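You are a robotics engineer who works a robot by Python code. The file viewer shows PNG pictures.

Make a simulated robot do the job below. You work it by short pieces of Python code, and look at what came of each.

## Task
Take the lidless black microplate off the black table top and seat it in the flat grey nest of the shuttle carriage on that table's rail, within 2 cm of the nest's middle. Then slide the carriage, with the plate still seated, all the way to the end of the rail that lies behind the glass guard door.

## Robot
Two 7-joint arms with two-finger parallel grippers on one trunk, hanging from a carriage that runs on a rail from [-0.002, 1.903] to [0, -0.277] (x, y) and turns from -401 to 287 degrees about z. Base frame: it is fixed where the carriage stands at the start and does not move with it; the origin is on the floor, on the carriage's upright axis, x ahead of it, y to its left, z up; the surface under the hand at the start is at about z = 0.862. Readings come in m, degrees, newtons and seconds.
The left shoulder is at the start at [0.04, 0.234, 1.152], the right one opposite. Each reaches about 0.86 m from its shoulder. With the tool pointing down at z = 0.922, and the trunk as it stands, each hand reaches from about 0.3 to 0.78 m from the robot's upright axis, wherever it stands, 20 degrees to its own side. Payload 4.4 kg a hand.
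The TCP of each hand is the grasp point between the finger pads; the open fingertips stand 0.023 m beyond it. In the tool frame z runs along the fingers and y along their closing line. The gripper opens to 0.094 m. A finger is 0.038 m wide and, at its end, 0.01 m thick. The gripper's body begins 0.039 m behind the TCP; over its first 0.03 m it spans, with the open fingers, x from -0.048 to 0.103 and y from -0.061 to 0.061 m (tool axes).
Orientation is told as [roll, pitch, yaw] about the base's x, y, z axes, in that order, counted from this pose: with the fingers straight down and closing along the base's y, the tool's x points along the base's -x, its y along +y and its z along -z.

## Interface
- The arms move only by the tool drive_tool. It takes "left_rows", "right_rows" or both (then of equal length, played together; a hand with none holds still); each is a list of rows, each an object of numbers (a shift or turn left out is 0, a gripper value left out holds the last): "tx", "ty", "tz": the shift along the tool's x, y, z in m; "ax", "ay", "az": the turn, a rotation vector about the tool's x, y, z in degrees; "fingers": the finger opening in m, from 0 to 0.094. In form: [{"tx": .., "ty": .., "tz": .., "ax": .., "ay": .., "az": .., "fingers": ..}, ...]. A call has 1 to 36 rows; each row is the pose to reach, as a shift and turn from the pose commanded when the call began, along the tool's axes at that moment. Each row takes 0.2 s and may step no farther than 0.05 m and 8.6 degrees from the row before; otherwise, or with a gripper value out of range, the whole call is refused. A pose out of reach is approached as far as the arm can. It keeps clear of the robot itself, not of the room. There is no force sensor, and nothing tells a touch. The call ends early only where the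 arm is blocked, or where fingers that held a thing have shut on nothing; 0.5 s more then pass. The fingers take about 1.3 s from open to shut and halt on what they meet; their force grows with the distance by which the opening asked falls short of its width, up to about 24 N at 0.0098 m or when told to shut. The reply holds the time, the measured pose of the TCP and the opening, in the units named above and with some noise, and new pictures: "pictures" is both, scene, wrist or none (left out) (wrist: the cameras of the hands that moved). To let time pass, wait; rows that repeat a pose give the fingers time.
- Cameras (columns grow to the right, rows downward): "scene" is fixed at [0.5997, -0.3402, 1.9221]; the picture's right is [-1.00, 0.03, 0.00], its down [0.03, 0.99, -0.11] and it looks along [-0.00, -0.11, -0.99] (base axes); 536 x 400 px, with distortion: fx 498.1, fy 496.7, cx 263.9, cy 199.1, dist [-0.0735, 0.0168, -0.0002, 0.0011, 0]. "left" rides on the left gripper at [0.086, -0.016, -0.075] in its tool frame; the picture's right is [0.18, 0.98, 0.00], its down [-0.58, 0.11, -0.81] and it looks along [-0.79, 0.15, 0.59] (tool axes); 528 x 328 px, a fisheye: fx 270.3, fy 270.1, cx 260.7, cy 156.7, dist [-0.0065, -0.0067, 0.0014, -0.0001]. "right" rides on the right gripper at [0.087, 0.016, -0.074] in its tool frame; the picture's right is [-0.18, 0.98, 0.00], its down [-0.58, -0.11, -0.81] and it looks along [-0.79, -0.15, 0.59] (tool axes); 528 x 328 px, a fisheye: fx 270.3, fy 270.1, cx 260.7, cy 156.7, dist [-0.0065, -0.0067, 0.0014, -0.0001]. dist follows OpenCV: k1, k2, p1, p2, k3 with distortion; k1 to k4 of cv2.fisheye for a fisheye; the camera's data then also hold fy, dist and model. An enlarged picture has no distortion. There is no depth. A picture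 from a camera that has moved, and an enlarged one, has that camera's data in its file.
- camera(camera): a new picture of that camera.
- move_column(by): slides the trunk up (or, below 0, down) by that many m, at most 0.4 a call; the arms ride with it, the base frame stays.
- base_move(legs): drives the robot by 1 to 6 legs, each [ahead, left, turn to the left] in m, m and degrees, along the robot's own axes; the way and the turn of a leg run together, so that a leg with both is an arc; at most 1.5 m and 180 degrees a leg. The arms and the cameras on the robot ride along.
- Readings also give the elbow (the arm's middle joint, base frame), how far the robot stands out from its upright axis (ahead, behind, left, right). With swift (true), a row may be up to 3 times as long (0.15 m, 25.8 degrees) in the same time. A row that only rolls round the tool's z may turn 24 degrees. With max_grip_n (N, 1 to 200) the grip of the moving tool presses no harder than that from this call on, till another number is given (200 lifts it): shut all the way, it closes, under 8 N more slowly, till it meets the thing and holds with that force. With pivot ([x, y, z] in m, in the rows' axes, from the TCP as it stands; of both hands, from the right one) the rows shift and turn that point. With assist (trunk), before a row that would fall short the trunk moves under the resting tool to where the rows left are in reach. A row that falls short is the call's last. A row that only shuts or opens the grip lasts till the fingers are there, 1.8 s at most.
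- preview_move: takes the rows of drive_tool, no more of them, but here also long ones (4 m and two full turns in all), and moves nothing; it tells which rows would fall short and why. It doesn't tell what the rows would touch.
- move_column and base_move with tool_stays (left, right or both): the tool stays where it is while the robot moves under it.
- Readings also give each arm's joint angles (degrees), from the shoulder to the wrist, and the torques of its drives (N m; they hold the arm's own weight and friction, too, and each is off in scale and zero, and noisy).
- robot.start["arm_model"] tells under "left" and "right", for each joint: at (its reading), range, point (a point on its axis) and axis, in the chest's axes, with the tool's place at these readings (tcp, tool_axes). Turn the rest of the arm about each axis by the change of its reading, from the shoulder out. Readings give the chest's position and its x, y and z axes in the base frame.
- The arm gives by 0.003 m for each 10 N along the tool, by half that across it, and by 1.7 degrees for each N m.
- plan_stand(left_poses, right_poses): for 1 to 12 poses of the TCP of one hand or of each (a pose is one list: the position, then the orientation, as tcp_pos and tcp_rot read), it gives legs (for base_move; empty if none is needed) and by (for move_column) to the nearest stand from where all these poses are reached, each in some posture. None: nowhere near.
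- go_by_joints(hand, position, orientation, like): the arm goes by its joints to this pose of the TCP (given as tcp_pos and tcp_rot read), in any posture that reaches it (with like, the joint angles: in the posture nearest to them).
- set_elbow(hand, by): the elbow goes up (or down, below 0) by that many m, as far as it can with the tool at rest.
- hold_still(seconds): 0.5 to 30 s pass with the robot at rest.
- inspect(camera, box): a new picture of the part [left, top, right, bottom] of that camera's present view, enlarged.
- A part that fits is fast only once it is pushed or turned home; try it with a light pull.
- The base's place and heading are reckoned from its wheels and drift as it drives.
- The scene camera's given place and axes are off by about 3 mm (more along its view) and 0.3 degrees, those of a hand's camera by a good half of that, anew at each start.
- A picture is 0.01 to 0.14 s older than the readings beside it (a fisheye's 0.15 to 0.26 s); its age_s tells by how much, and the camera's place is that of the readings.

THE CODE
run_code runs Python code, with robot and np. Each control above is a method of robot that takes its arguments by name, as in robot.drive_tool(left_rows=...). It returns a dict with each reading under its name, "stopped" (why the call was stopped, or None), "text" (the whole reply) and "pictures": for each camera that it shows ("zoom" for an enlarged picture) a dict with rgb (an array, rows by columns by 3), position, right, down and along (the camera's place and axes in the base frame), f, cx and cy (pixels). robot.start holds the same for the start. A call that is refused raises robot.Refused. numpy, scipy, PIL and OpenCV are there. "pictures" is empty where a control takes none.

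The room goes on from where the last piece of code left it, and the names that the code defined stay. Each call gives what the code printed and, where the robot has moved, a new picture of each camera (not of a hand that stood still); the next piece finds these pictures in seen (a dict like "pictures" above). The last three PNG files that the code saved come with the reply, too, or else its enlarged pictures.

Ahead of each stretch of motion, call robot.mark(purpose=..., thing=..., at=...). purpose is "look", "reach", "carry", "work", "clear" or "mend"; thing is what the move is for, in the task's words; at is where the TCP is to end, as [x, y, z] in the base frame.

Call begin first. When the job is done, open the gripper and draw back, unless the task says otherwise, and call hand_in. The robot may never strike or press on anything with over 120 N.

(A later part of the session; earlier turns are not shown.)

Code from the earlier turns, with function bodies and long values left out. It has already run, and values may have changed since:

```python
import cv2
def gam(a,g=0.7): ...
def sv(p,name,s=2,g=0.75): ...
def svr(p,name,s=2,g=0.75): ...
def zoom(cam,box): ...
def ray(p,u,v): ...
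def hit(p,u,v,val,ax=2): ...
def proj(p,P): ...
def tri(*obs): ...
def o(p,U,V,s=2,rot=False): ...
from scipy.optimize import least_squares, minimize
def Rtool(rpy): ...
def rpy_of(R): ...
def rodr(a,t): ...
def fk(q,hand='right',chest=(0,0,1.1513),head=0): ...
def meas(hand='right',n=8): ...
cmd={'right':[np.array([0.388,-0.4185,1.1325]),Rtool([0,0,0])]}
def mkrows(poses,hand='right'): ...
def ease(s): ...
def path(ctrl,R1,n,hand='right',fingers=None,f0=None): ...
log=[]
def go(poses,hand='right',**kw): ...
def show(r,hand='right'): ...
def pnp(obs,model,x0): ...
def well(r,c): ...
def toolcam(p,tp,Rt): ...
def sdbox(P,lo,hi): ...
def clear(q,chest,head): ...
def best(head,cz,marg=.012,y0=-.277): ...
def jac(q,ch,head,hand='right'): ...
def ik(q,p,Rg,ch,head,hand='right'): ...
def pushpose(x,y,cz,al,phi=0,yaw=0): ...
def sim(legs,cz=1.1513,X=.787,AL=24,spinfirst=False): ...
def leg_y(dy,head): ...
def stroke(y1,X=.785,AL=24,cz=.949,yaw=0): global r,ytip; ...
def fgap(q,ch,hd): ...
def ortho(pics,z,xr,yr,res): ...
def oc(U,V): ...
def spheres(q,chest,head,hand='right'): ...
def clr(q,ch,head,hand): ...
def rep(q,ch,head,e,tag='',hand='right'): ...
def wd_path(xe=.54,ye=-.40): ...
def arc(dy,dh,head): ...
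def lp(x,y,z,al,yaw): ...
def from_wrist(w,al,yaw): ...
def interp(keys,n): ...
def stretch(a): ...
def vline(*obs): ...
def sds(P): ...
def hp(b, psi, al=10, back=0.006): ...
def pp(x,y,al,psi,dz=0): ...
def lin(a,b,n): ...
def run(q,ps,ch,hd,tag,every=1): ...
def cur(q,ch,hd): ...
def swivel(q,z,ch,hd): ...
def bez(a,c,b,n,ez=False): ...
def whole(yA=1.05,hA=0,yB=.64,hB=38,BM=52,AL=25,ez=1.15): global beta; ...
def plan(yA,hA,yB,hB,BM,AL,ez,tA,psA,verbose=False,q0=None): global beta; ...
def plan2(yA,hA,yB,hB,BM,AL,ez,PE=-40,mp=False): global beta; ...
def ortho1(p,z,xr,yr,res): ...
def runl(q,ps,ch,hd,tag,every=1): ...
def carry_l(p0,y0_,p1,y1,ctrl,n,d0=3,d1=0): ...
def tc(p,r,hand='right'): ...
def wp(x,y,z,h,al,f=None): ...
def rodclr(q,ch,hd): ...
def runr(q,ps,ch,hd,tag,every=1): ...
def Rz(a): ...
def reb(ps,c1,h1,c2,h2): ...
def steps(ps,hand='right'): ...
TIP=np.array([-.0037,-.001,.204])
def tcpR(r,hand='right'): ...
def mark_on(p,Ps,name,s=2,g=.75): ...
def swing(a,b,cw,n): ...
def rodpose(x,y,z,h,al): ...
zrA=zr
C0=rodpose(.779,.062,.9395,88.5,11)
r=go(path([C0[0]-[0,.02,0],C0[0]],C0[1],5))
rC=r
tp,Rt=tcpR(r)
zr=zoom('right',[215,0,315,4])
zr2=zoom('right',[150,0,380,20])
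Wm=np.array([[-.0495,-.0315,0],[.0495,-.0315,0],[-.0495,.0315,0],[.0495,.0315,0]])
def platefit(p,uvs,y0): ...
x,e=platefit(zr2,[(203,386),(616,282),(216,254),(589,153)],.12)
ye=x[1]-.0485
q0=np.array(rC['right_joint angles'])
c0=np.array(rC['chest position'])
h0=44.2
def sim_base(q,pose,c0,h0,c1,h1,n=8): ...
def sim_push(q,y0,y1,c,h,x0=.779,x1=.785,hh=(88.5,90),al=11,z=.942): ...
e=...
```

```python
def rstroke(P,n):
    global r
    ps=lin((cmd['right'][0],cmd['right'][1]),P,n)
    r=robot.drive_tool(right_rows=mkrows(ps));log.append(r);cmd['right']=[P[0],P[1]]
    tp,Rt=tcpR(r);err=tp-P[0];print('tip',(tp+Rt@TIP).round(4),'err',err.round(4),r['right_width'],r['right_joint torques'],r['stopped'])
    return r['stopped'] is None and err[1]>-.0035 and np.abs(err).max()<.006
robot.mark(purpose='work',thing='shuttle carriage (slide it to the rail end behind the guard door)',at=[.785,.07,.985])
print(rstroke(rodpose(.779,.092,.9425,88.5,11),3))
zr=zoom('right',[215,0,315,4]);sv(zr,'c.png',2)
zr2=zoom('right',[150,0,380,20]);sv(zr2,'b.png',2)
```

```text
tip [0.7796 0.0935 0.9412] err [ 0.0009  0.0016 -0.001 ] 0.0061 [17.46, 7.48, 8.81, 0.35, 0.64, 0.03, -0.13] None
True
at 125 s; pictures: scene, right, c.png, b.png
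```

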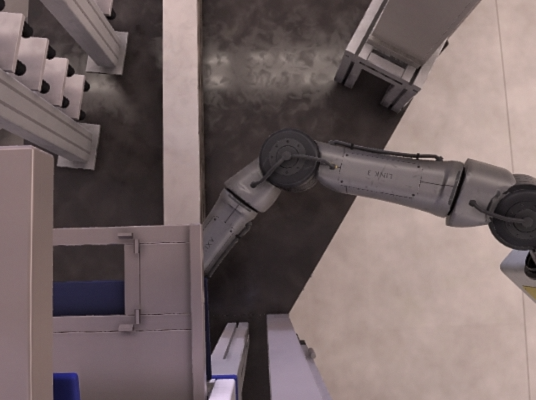

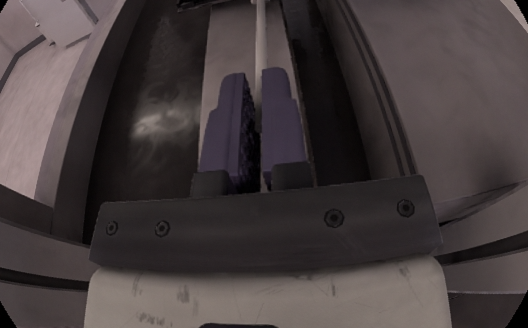

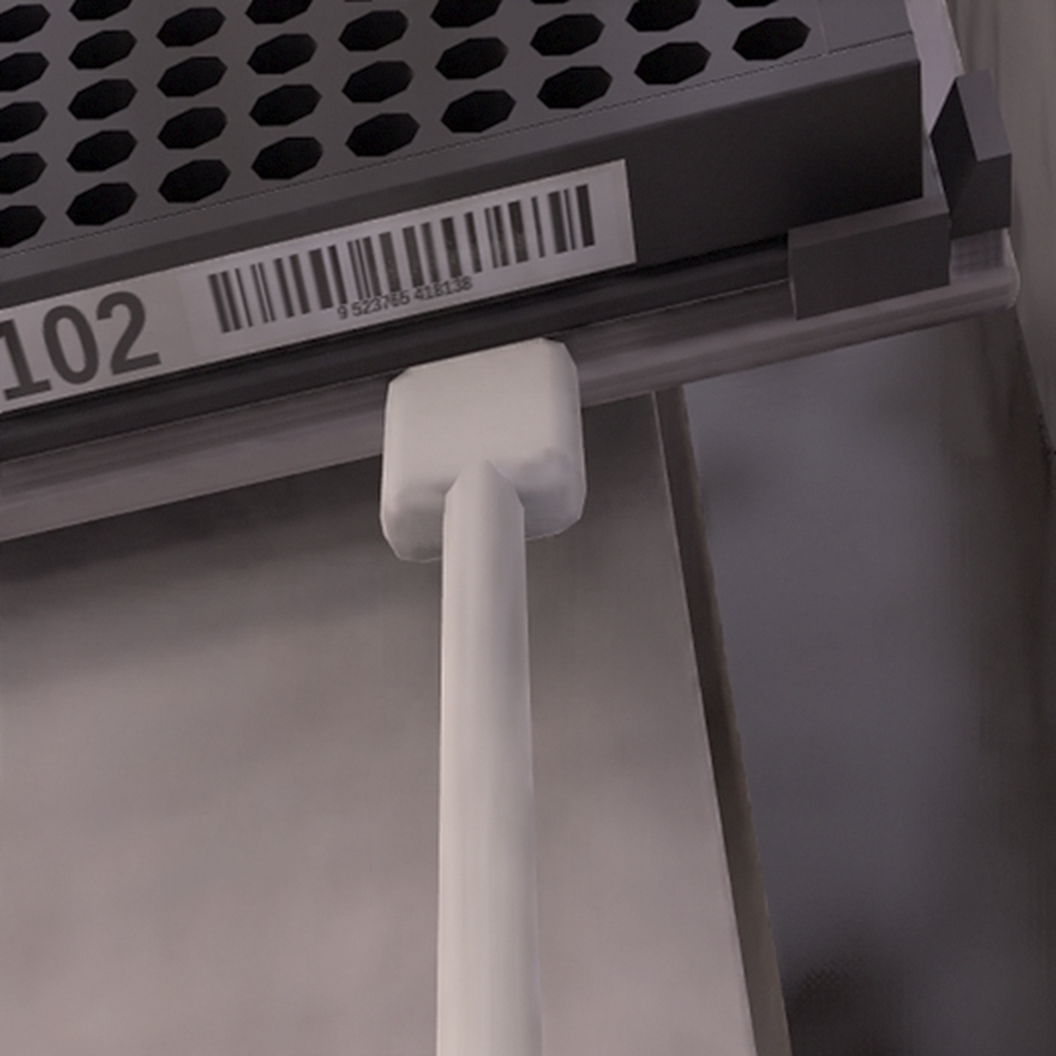

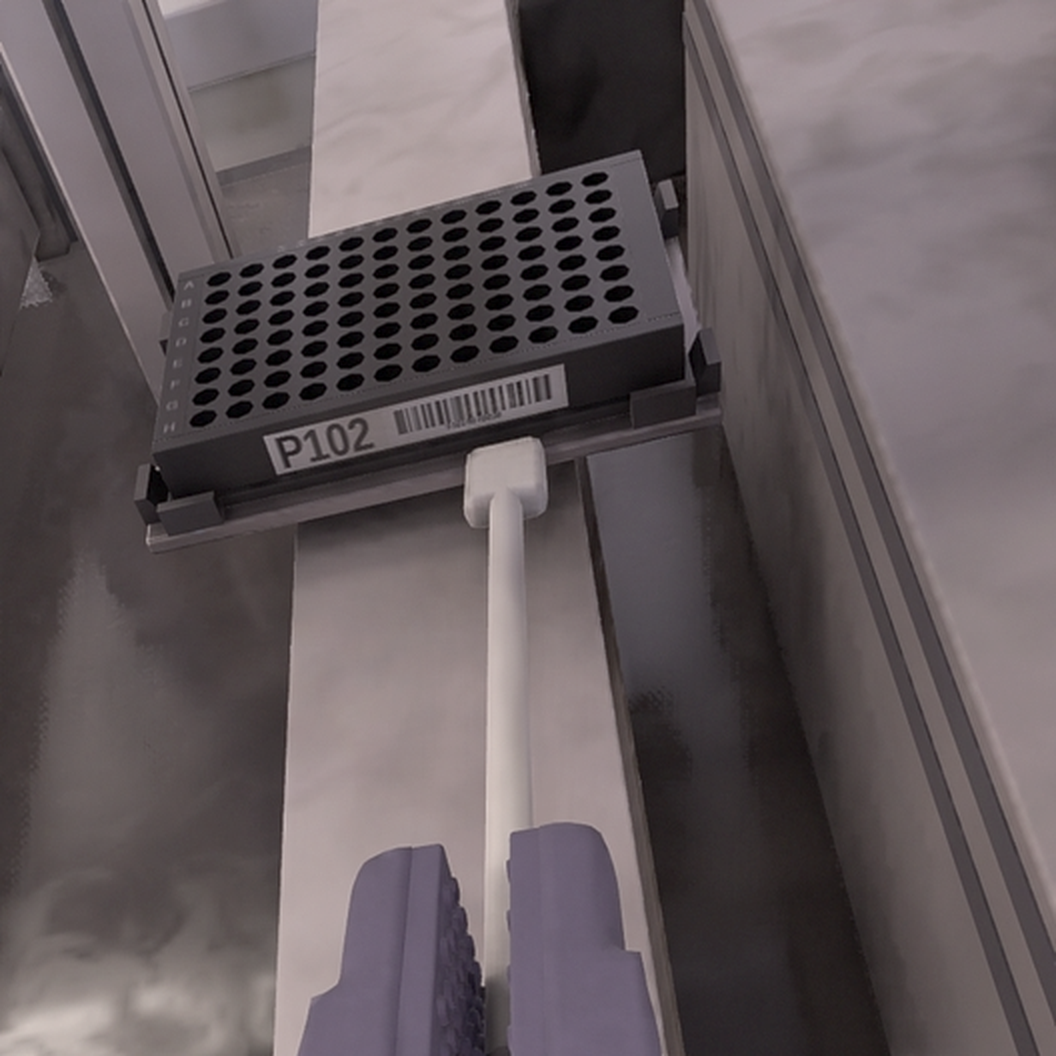

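```python
def headpos(p):
    g=p['rgb'].astype(np.float32).mean(2);m=cv2.matchTemplate(g,TPL,cv2.TM_CCOEFF_NORMED);_,mx,_,loc=cv2.minMaxLoc(m);return loc[0]-180,loc[1]-160,round(mx,2)
TPL=zr['rgb'].astype(np.float32).mean(2)[160:300,180:305].copy()
for y in (.125,.155,.182):
    ok=rstroke(rodpose(.779,y,.9425,88.5,11),3)
    zr=zoom('right',[215,0,315,4]);hp=headpos(zr);print(hp)
    if not ok or abs(hp[0])>6 or abs(hp[1])>5: break
sv(zr,'c.png',2)
zr2=zoom('right',[150,0,380,20]);sv(zr2,'b.png',2)
```

```text
tip [0.7799 0.1247 0.94  ] err [ 0.0009 -0.0003 -0.0025] 0.0061 [19.15, 6.04, 8.51, 0.31, 0.46, 0.21, -0.1] None
(1, 1, 0.99)
tip [0.7803 0.1563 0.9411] err [ 0.0016  0.0013 -0.0014] 0.0061 [20.07, 5.74, 8.5, 0.67, 0.5, 0.02, -0.09] None
(0, 0, 0.98)
tip [0.7792 0.1823 0.9417] err [ 0.0002  0.0003 -0.0008] 0.0061 [21.23, 4.68, 7.97, 1.21, 0.48, 0.06, -0.07] None
(2, 7, 0.97)
at 128 s; pictures: scene, right, c.png, b.png
```

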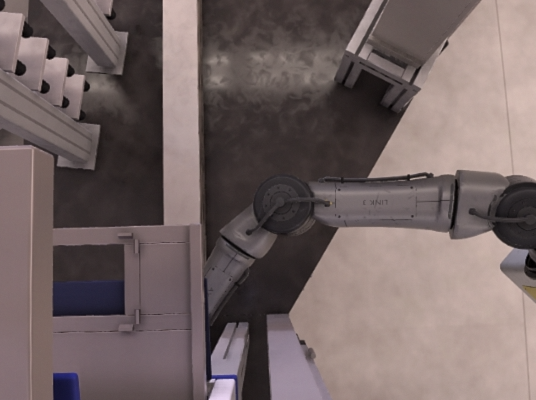

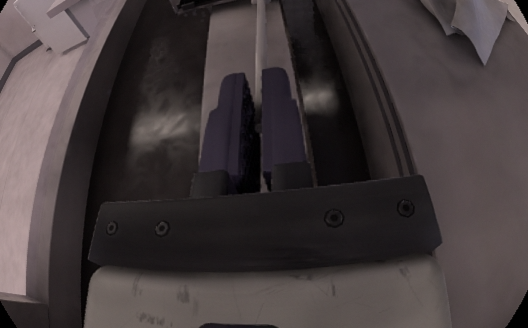

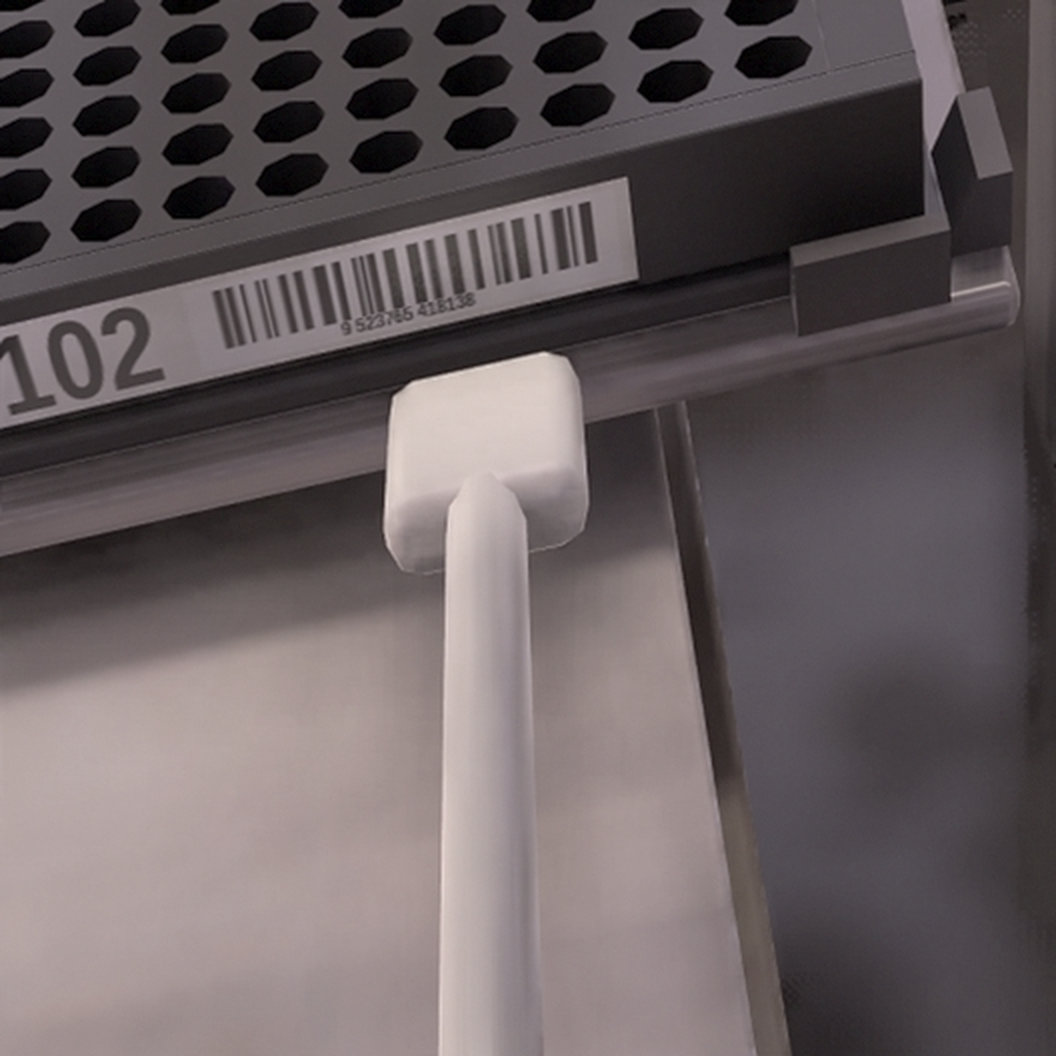

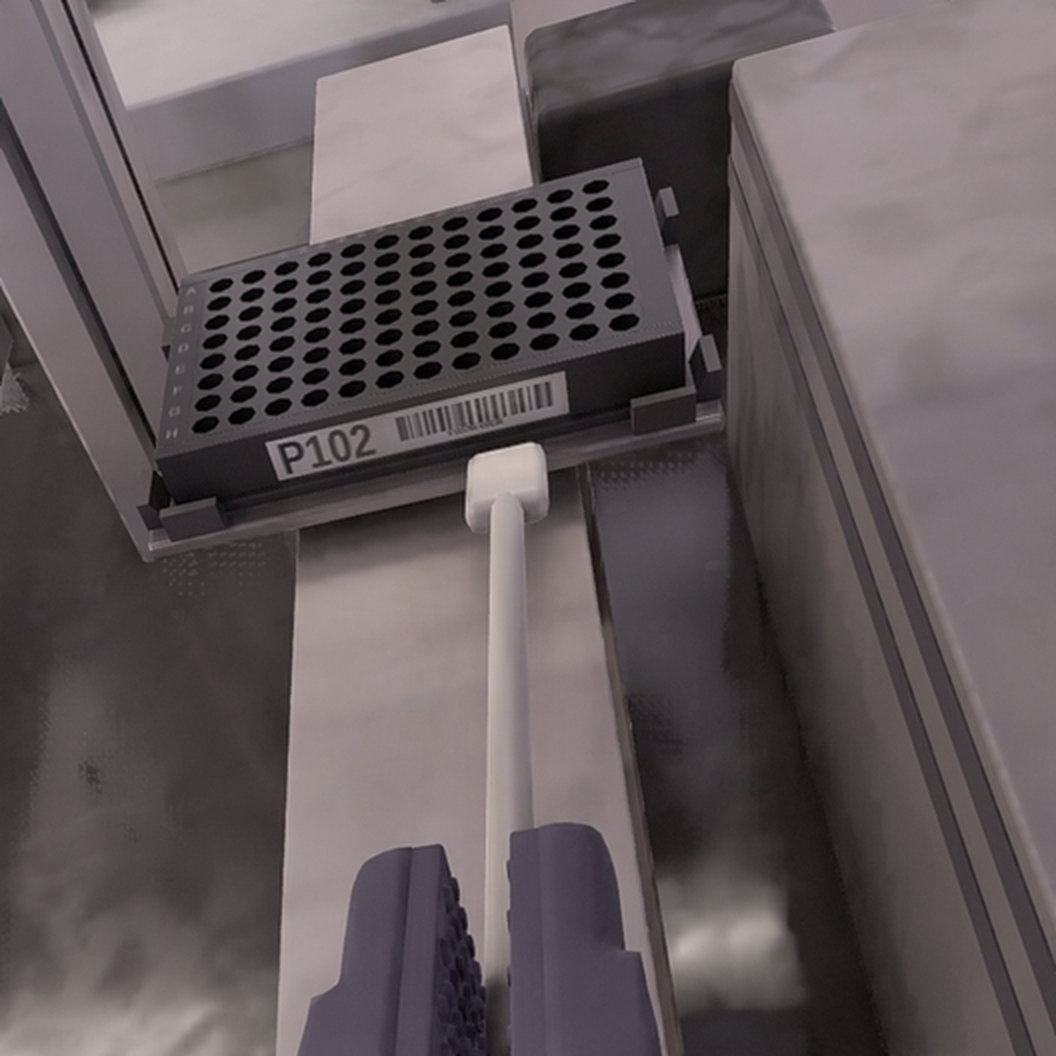

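```python
zrB=zr2;rP1=r
r=robot.base_move(legs=[arc(-.026,27,44.2)],tool_stays='right');log.append(r);show(r);rD=r
cmd['left']=list(tcpR(r,'left'))
tp,Rt=tcpR(r);print(tp-cmd['right'][0],tp+Rt@TIP)
q=np.array(r['right_joint angles']);cD=np.array(r['chest position']);hD=r['robot x, y, heading'][2];rep(q,cD,hD,0)
zr=zoom('right',[215,0,315,4]);print(headpos(zr));sv(zr,'c.png',2)
zs=zoom('scene',[170,190,370,390]);sv(zs,'a.png',2)
pl=zoom('left',[0,0,528,328]);svr(pl,'b.png',2)
```

```text
stopped: None t 132.5
  right_tcp_pos [0.7754, -0.0176, 0.9846]
  right_tcp_rot [0.2, 79.1, -91.2]
  right_width 0.0061
  right_joint angles [30.9, 93.5, -57.8, 82.4, 30.6, 31.2, -123.0]
  right_joint torques [8.02, 18.71, 8.41, -2.19, 0.3, 0.7, -0.03]
  right_elbow [0.5942, -0.4176, 1.1577]
  robot x, y, heading [0.0018, -0.2718, 71.4]
  chest position [-0.0002, -0.2756, 1.15]
[ 0.0006 -0.0001 -0.0005] [0.7793 0.182  0.9424]
 [  31   94  -58   82   31   31 -123] e0.000 elb [ 0.596 -0.417  1.156] wr [ 0.771 -0.179  1.016] [('block', 0.032), ('post1', 0.032), ('post2', 0.05)]
(2, 8, 0.97)
at 132 s; pictures: scene, left, c.png, a.png, b.png
```

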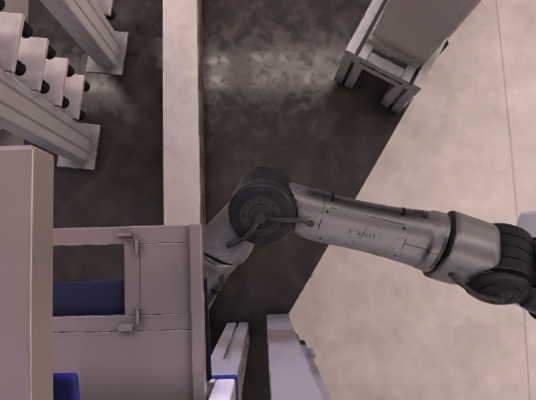

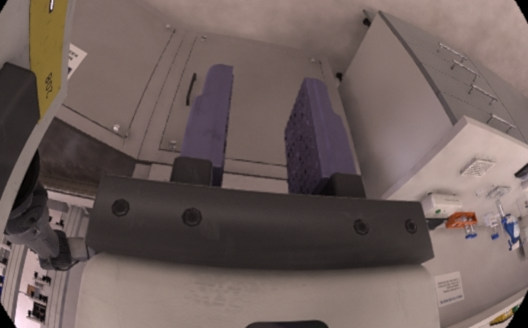

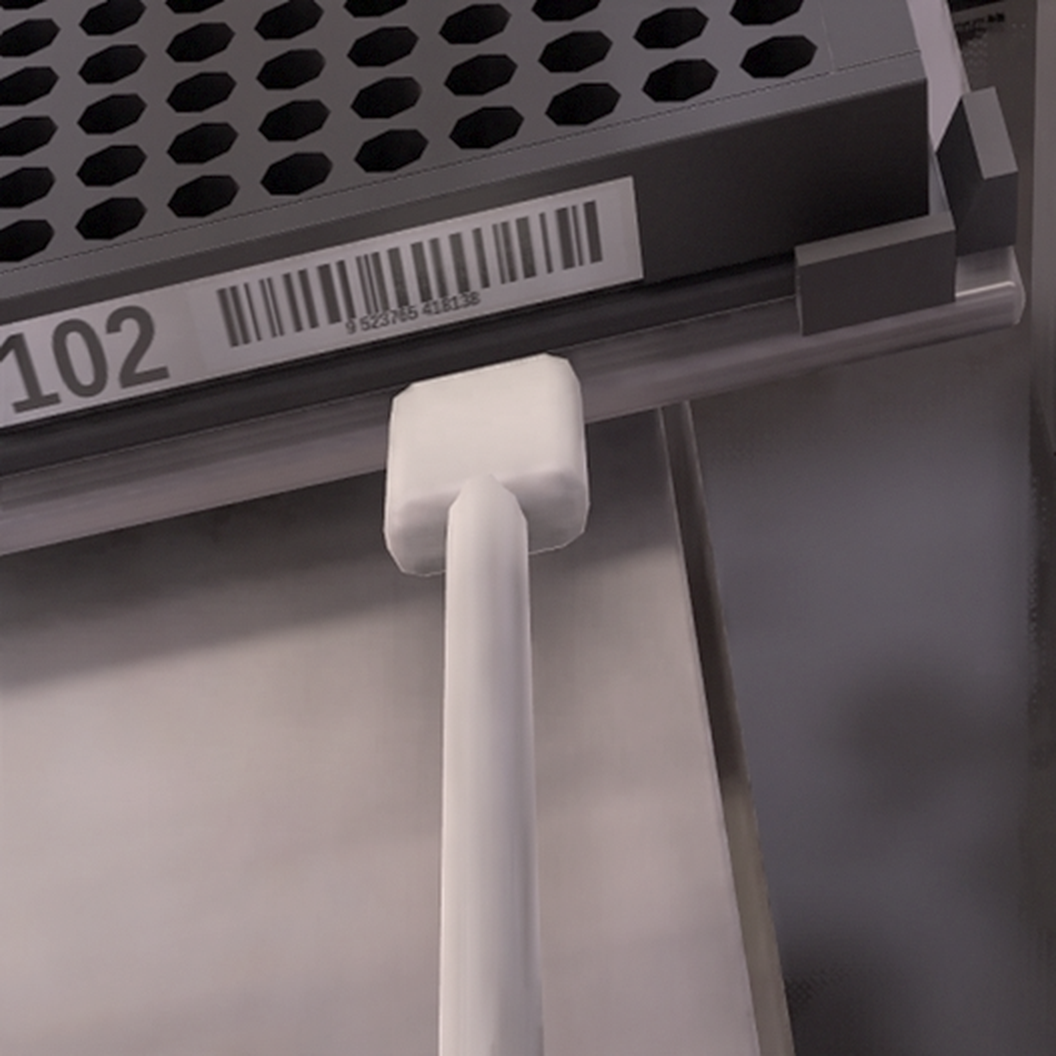

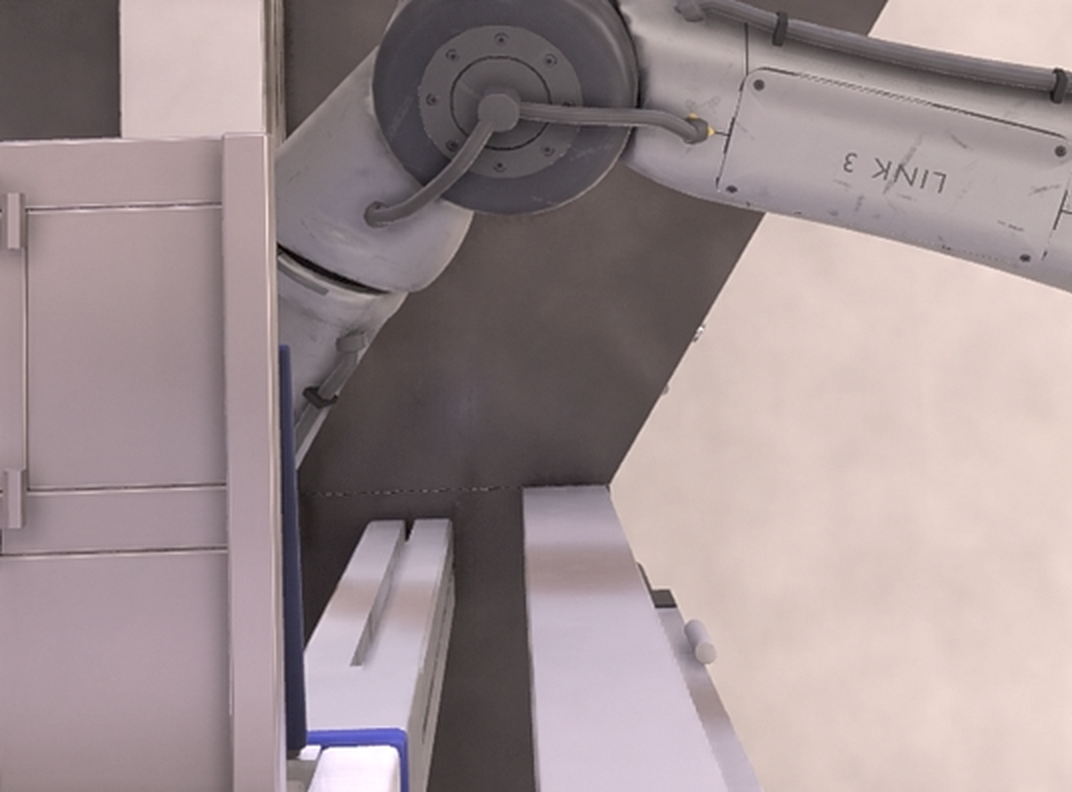

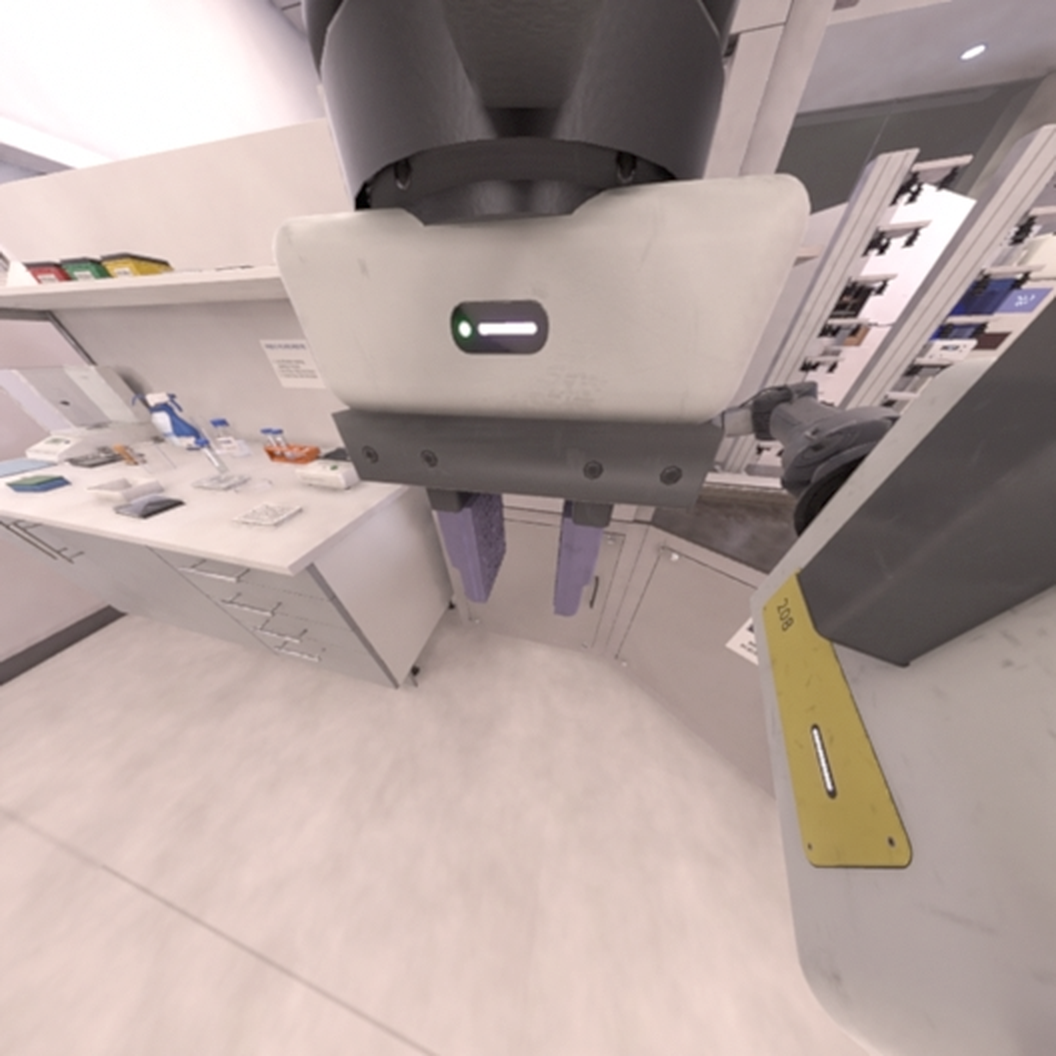

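```python
plan=[(.208,89.5),(.230,90.5),(.248,91.3)]
qq=q
for y,h in plan:
    P=rodpose(.779,y,.9425,h,11);qq,e=ik(qq,P[0],P[1],cD,hD);rep(qq,cD,hD,e,'%.3f'%y)
hp0=headpos(zr)
for y,h in plan:
    ok=rstroke(rodpose(.779,y,.9425,h,11),3)
    zr=zoom('right',[215,0,315,4]);hp=headpos(zr);print(hp,r['right_elbow'],r['right_joint angles'])
    if not ok or abs(hp[0]-hp0[0])>8 or abs(hp[1]-hp0[1])>8: break
sv(zr,'c.png',2)
zr2=zoom('right',[150,0,380,20]);sv(zr2,'b.png',2)
zs=zoom('scene',[180,270,300,390]);sv(zs,'a.png',2)
```

```text
0.208 [  33   89  -54   79   19   30 -114] e0.000 elb [ 0.6   -0.4    1.132] wr [ 0.777 -0.151  1.016] [('post1', 0.022), ('block', 0.029), ('post2', 0.044)]
0.230 [  36   85  -53   75    8   30 -106] e0.000 elb [ 0.602 -0.383  1.113] wr [ 0.783 -0.129  1.016] [('post1', 0.014), ('block', 0.026), ('post2', 0.04)]
0.248 [  40   81  -54   72    1   31 -101] e0.000 elb [ 0.603 -0.367  1.1  ] wr [ 0.788 -0.11   1.016] [('post1', 0.006), ('block', 0.024), ('post2', 0.042)]
tip [0.7808 0.1992 0.9422] err [ 0.0031 -0.0085  0.001 ] 0.0065 [10.6, 12.64, 9.6, 0.93, 0.49, 0.17, -0.14] None
(4, 45, 0.97) [0.6015, -0.4001, 1.1371] [32.0, 89.7, -54.5, 78.7, 19.8, 31.1, -114.5]
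at 133 s; pictures: scene, right, c.png, b.png, a.png
```

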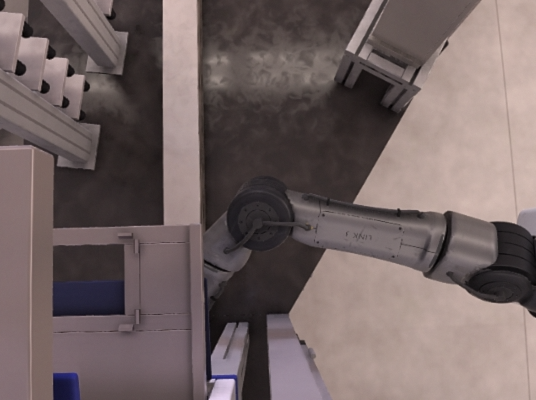

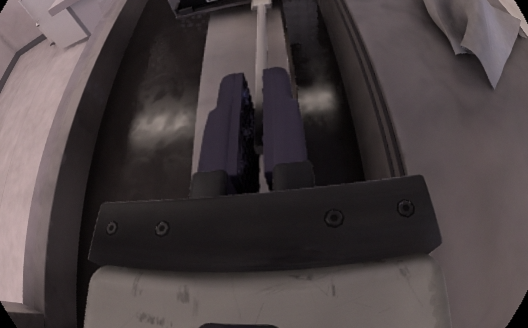

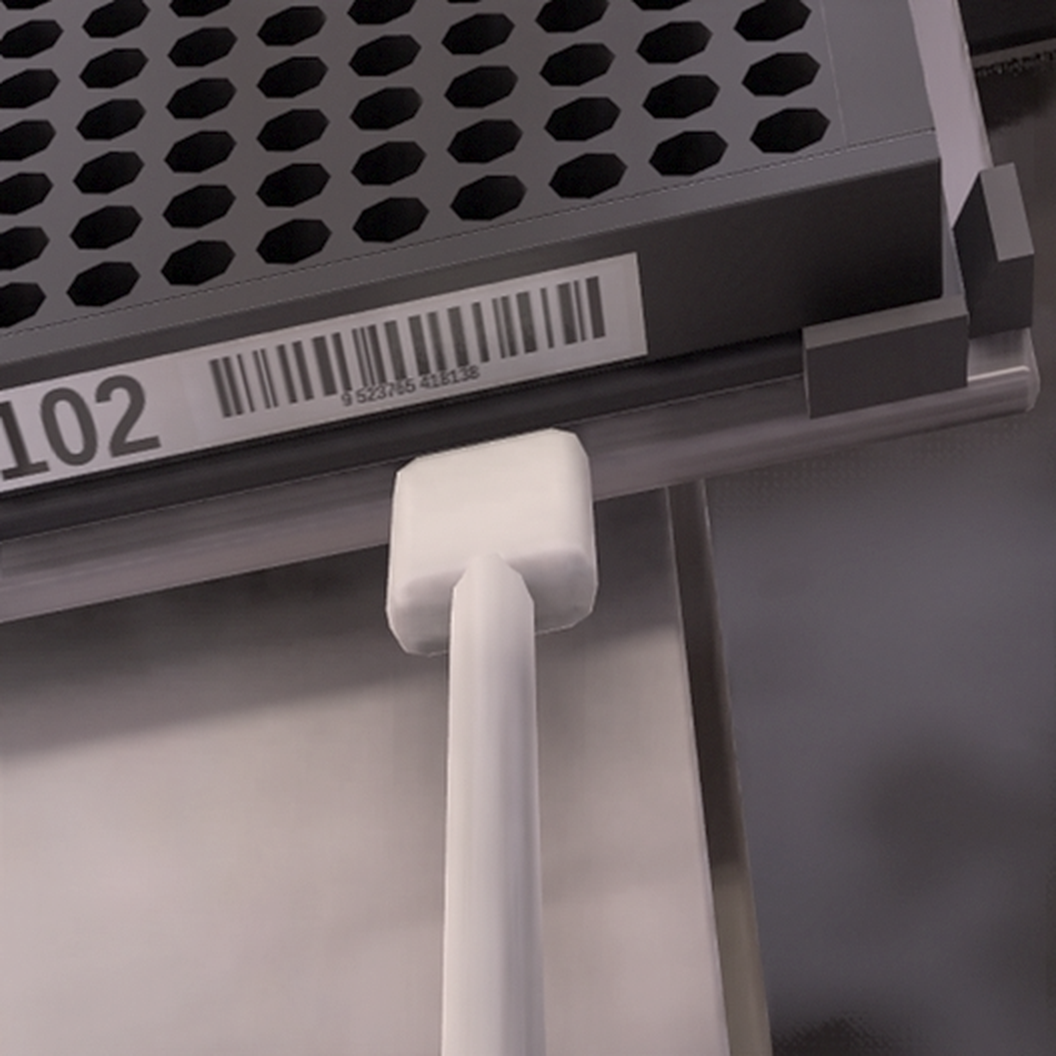

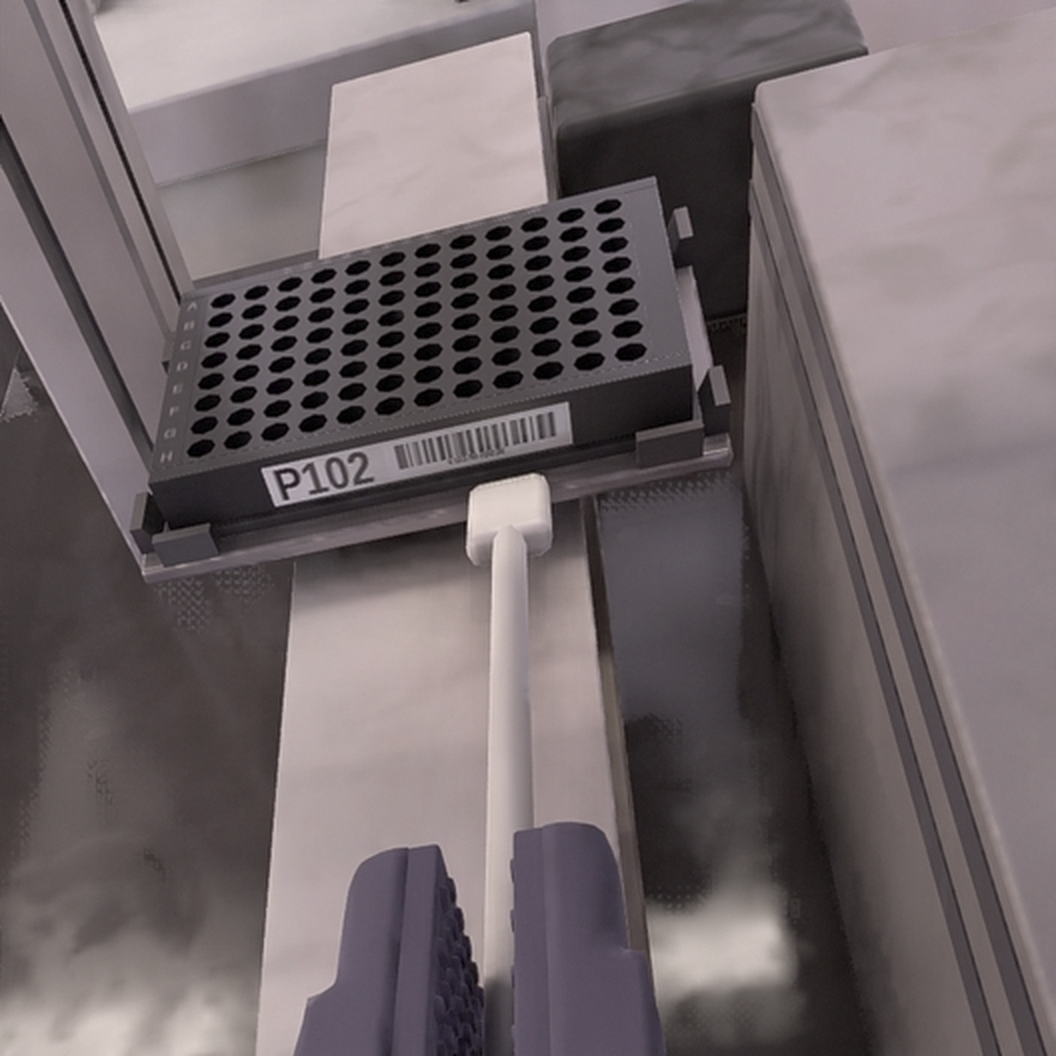

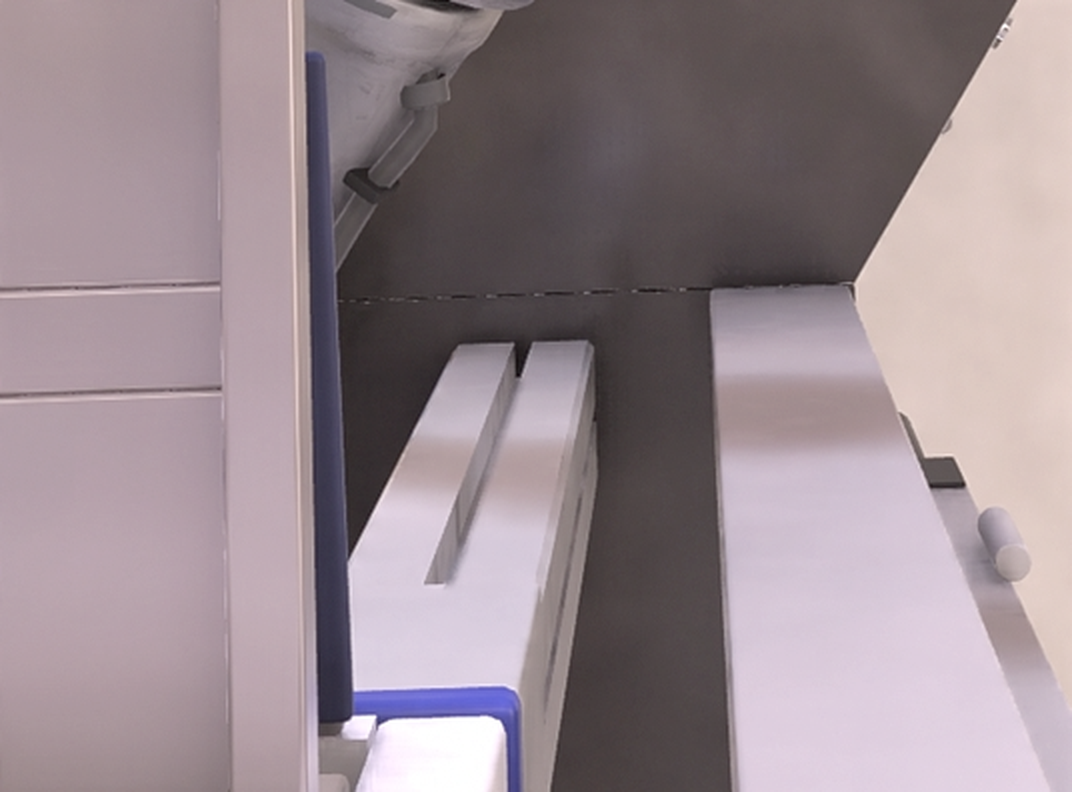

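```python
rE=r;zrE=zr2
print('before',platefit(zrB,[(205,425),(624,321),(220,286),(595,187)],.23))
print('now   ',platefit(zrE,[(201,448),(631,352),(223,300),(607,206)],.23))
print('rail end',hit(*o(zrB,316,79),.928),hit(*o(zrB,507,26),.928),hit(*o(zrE,331,86),.928),hit(*o(zrE,529,33),.928))
print('far post foot',hit(*o(zrB,148,561),.862),hit(*o(zrE,147,582),.862))
print('block far corner',hit(*o(zrB,734,62),.955),hit(*o(zrE,757,86),.955))
mb=hit(*o(zrE,725,319),.862);print('motor foot',mb,'top',hit(*o(zrE,650,108),mb[1],1))
q=np.array(rE['right_joint angles']);cE2=np.array(rE['chest position']);rep(q,cE2,hD,0)
z1=zoom('right',[130,0,230,4]);sv(z1,'a.png',2,.6)
z2=zoom('right',[280,0,400,4]);sv(z2,'b.png',2,.6)
z3=zoom('right',[200,40,340,200]);sv(z3,'c.png',2,.5)
```

```text
before (array([0.7597, 0.2236, 0.9572, 0.1041]), np.float64(0.5333693506971713))
now    (array([ 0.7604,  0.2276,  0.9565, -0.1298]), np.float64(0.42867290722398366))
rail end [0.7213 0.4671 0.928 ] [0.7946 0.4645 0.928 ] [0.7222 0.4623 0.928 ] [0.7956 0.4608 0.928 ]
far post foot [0.6337 0.31   0.862 ] [0.6339 0.3059 0.862 ]
block far corner [0.8515 0.3069 0.955 ] [0.8518 0.3034 0.955 ]
motor foot [0.8562 0.3902 0.862 ] top [0.8314 0.3902 0.9253]
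 [  32   90  -54   79   20   31 -114] e0.000 elb [ 0.601 -0.404  1.136] wr [ 0.782 -0.159  1.016] [('block', 0.026), ('post1', 0.03), ('post2', 0.039)]
at 133 s; pictures: a.png, b.png, c.png
```

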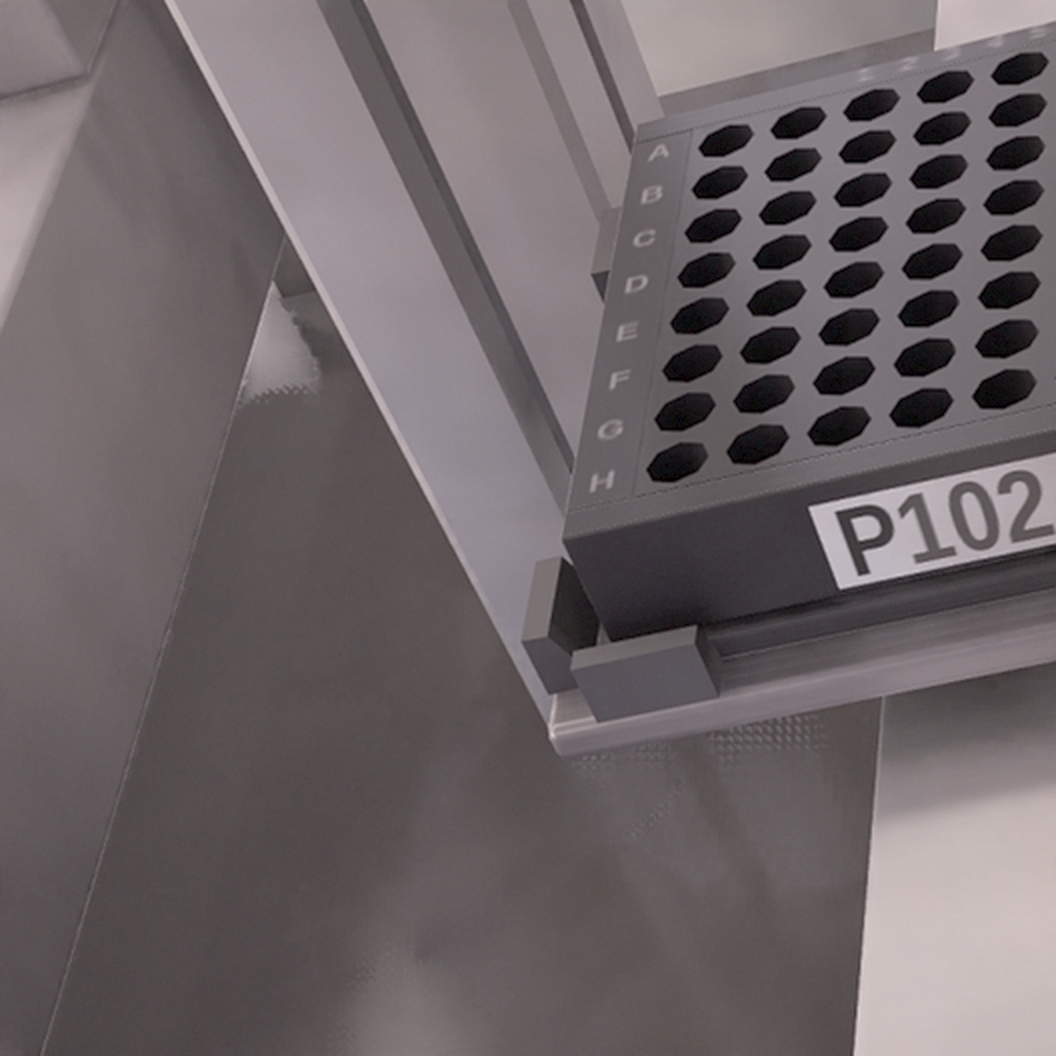

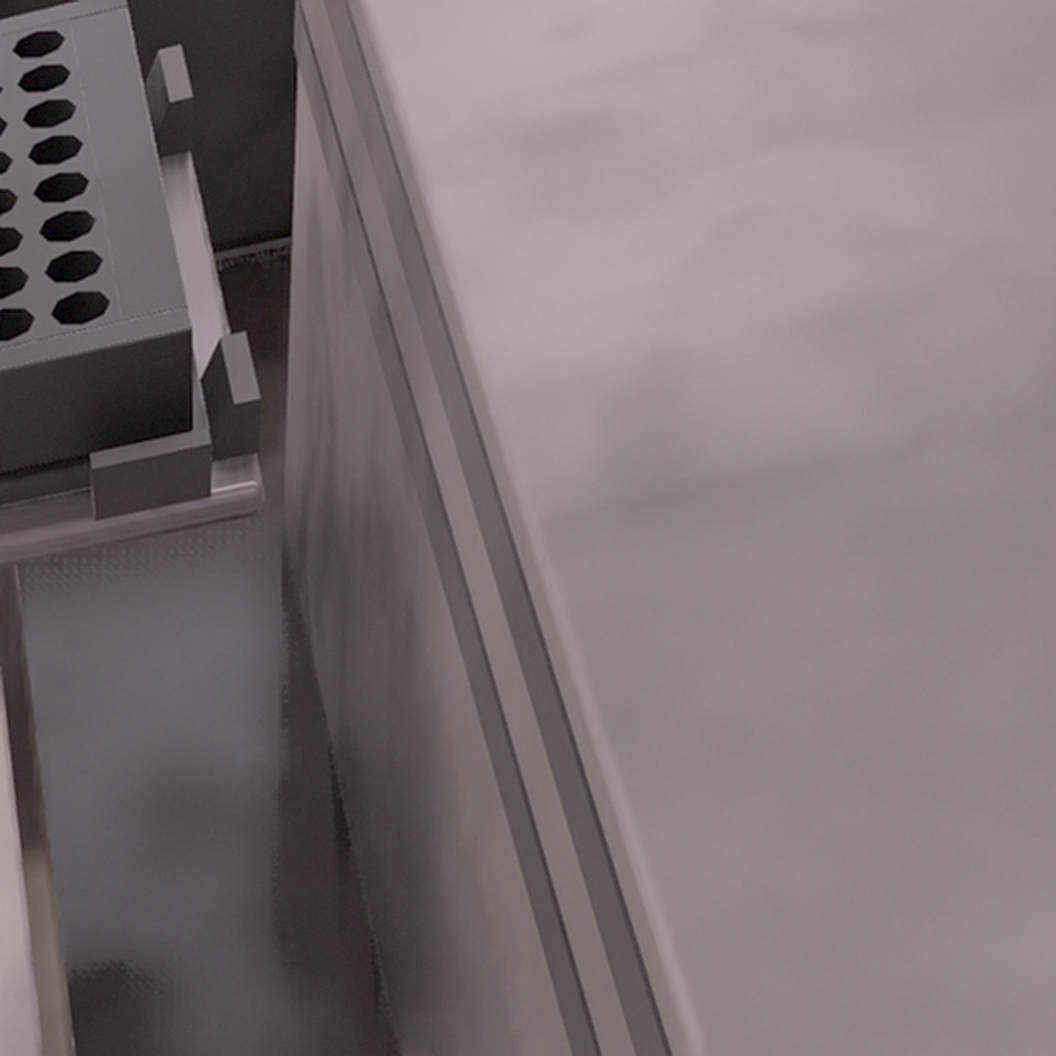

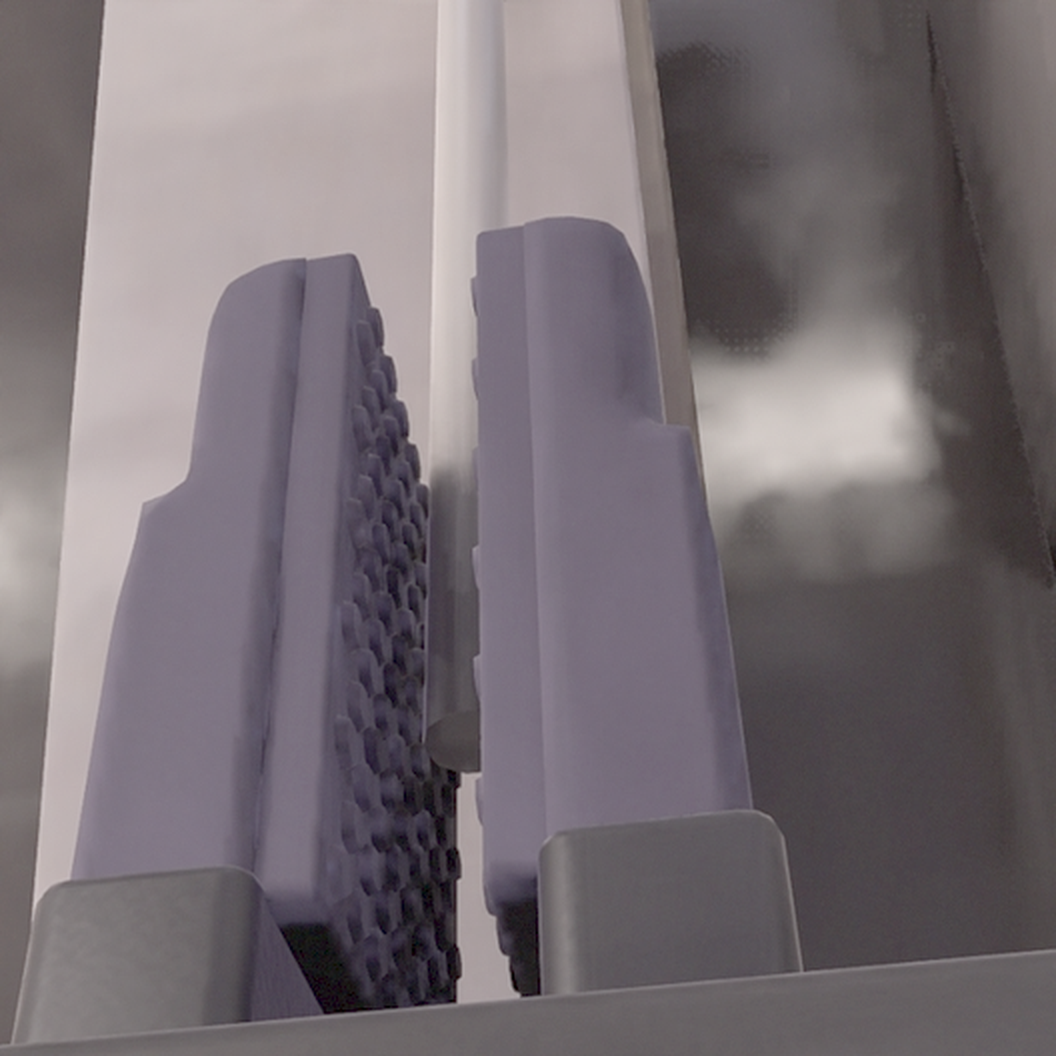

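```python
qt=tc(z3,rE);print('rod end in tool',hit(*o(qt,470,742),0,0))
W0=wp(.766,-.37,1.03,88,9)
a=(cmd['right'][0],cmd['right'][1],None)
psW=path([a[0]+[0,-.09,0],W0[0]],W0[1],10);print(steps(psW))
qW=runr(q,psW,cE2,hD,'W',2)
def sim_legs(qq,c,h,legs,qL=None,n=6):
    c=c.copy()
    for dy,dh in legs:
        for s in np.linspace(0,1,n+1)[1:]:
            c2=c+[0,dy*s,0];h2=h+dh*s;cl=clr(qq,c2,h2,'right');k=min(cl,key=cl.get);P=fk(qq,'right',c2,h2)[2]
            out=['y%.3f h%.0f'%(c2[1],h2),k,round(cl[k],3),'elb',P[3].round(2),'wr',P[5].round(2),rodclr(qq,c2,h2)]
            if qL is not None: cl=clr(qL,c2,h2,'left');k=min(cl,key=cl.get);out+=['L',k,round(cl[k],3)]
            print(*out)
        c=c2;h=h2
    return c,h
qL=np.array(rE['left_joint angles'])
cF,hF=sim_legs(qW,cE2,hD,[(.395,-47),(.13,-25.8)],qL)
```

```text
rod end in tool [-0.     -0.0006 -0.0079]
(np.float64(0.0333748136406487), np.float64(0.3699932372168892))
W [  31   92  -56   81   26   31 -120] e0.000 elb [ 0.599 -0.411  1.147] wr [ 0.776 -0.17   1.016] [('block', 0.03), ('post1', 0.032), ('post2', 0.045)]
     rod ('block', 0.062, array([0.78 , 0.189, 0.947]))
W [  30   99  -63   84   40   37 -130] e0.000 elb [ 0.591 -0.434  1.181] wr [ 0.774 -0.219  1.017] [('block', 0.032), ('post1', 0.037), ('post2', 0.039)]
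     rod ('block', 0.061, array([0.781, 0.14 , 0.951]))
W [  30  106  -73   87   48   46 -136] e0.000 elb [ 0.577 -0.458  1.218] wr [ 0.771 -0.284  1.021] [('post1', 0.035), ('post2', 0.041), ('block', 0.05)]
     rod ('block', 0.062, array([0.781, 0.076, 0.959]))
W [  31  111  -81   89   52   55 -139] e0.000 elb [ 0.562 -0.476  1.244] wr [ 0.768 -0.344  1.027] [('post1', 0.047), ('post2', 0.058), ('block', 0.081)]
     rod ('block', 0.064, array([0.779, 0.016, 0.968]))
W [  31  113  -84   89   53   59 -139] e0.000 elb [ 0.555 -0.483  1.254] wr [ 0.766 -0.37   1.03 ] [('post1', 0.065), ('post2', 0.076), ('block', 0.096)]
     rod ('block', 0.066, array([ 0.779, -0.01 ,  0.973]))
y-0.210 h64 post1 0.091 elb [ 0.52 -0.49  1.25] wr [ 0.75 -0.41  1.03] ('block', 0.038, array([ 0.808, -0.052,  0.973])) L door 0.441
y-0.144 h56 post1 0.105 elb [ 0.48 -0.49  1.25] wr [ 0.71 -0.44  1.03] ('block', 0.025, array([ 0.822, -0.098,  0.973])) L door 0.401
y-0.078 h48 post1 0.12 elb [ 0.43 -0.49  1.25] wr [ 0.67 -0.47  1.03] ('block', 0.026, array([ 0.82 , -0.144,  0.973])) L door 0.363
y-0.013 h40 post1 0.14 elb [ 0.37 -0.48  1.25] wr [ 0.61 -0.49  1.03] ('post2', 0.058, array([ 0.804, -0.189,  0.973])) L handle 0.323
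y0.053 h32 box 0.155 elb [ 0.3  -0.46  1.25] wr [ 0.53 -0.5   1.03] ('post1', 0.081, array([ 0.772, -0.231,  0.973])) L handle 0.271
y0.119 h24 frame 0.146 elb [ 0.23 -0.43  1.25] wr [ 0.45 -0.5   1.03] ('post1', 0.074, array([ 0.726, -0.267,  0.973])) L handle 0.227
y0.141 h20 frame 0.113 elb [ 0.19 -0.42  1.25] wr [ 0.41 -0.51  1.03] ('post1', 0.093, array([ 0.695, -0.299,  0.973])) L handle 0.209
y0.162 h16 frame 0.083 elb [ 0.14 -0.41  1.25] wr [ 0.36 -0.52  1.03] ('table', 0.1, array([ 0.66 , -0.328,  0.973])) L handle 0.194
y0.184 h12 frame 0.065 elb [ 0.1  -0.4   1.25] wr [ 0.3  -0.52  1.03] ('table', 0.1, array([ 0.622, -0.354,  0.973])) L handle 0.181
y0.206 h7 frame 0.073 elb [ 0.06 -0.38  1.25] wr [ 0.25 -0.52  1.03] ('table', 0.1, array([ 0.58 , -0.378,  0.973])) L handle 0.169
y0.227 h3 frame 0.092 elb [ 0.01 -0.36  1.25] wr [ 0.19 -0.52  1.03] ('table', 0.1, array([ 0.534, -0.398,  0.973])) L shelf 0.152
y0.249 h-1 frame 0.11 elb [-0.03 -0.34  1.25] wr [ 0.14 -0.51  1.03] ('table', 0.1, array([ 0.486, -0.414,  0.973])) L shelf 0.121
at 133 s; pictures: none, as the robot has not moved
```

```python
robot.mark(purpose='clear',thing='shuttle carriage',at=[float(v) for v in W0[0]])
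r=go(psW,'right');rW=r
zW=zoom('right',[150,0,380,20]);sv(zW,'b.png',2)
zW2=zoom('right',[60,0,470,4]);sv(zW2,'c.png',2)
```

```text
stopped: None t 135.9
  right_tcp_pos [0.7724, -0.2088, 1.0053]
  right_tcp_rot [0.9, 81.1, -90.9]
  right_width 0.0058
  right_joint angles [31.6, 113.0, -84.6, 87.9, 52.1, 59.1, -139.0]
  right_joint torques [2.19, 18.91, 5.97, -4.28, 0.5, 0.95, -0.06]
  right_elbow [0.5521, -0.4801, 1.2496]
  robot x, y, heading [0.0018, -0.2718, 71.4]
  chest position [0.0004, -0.2733, 1.1515]
at 136 s; pictures: scene, right, b.png, c.png
```

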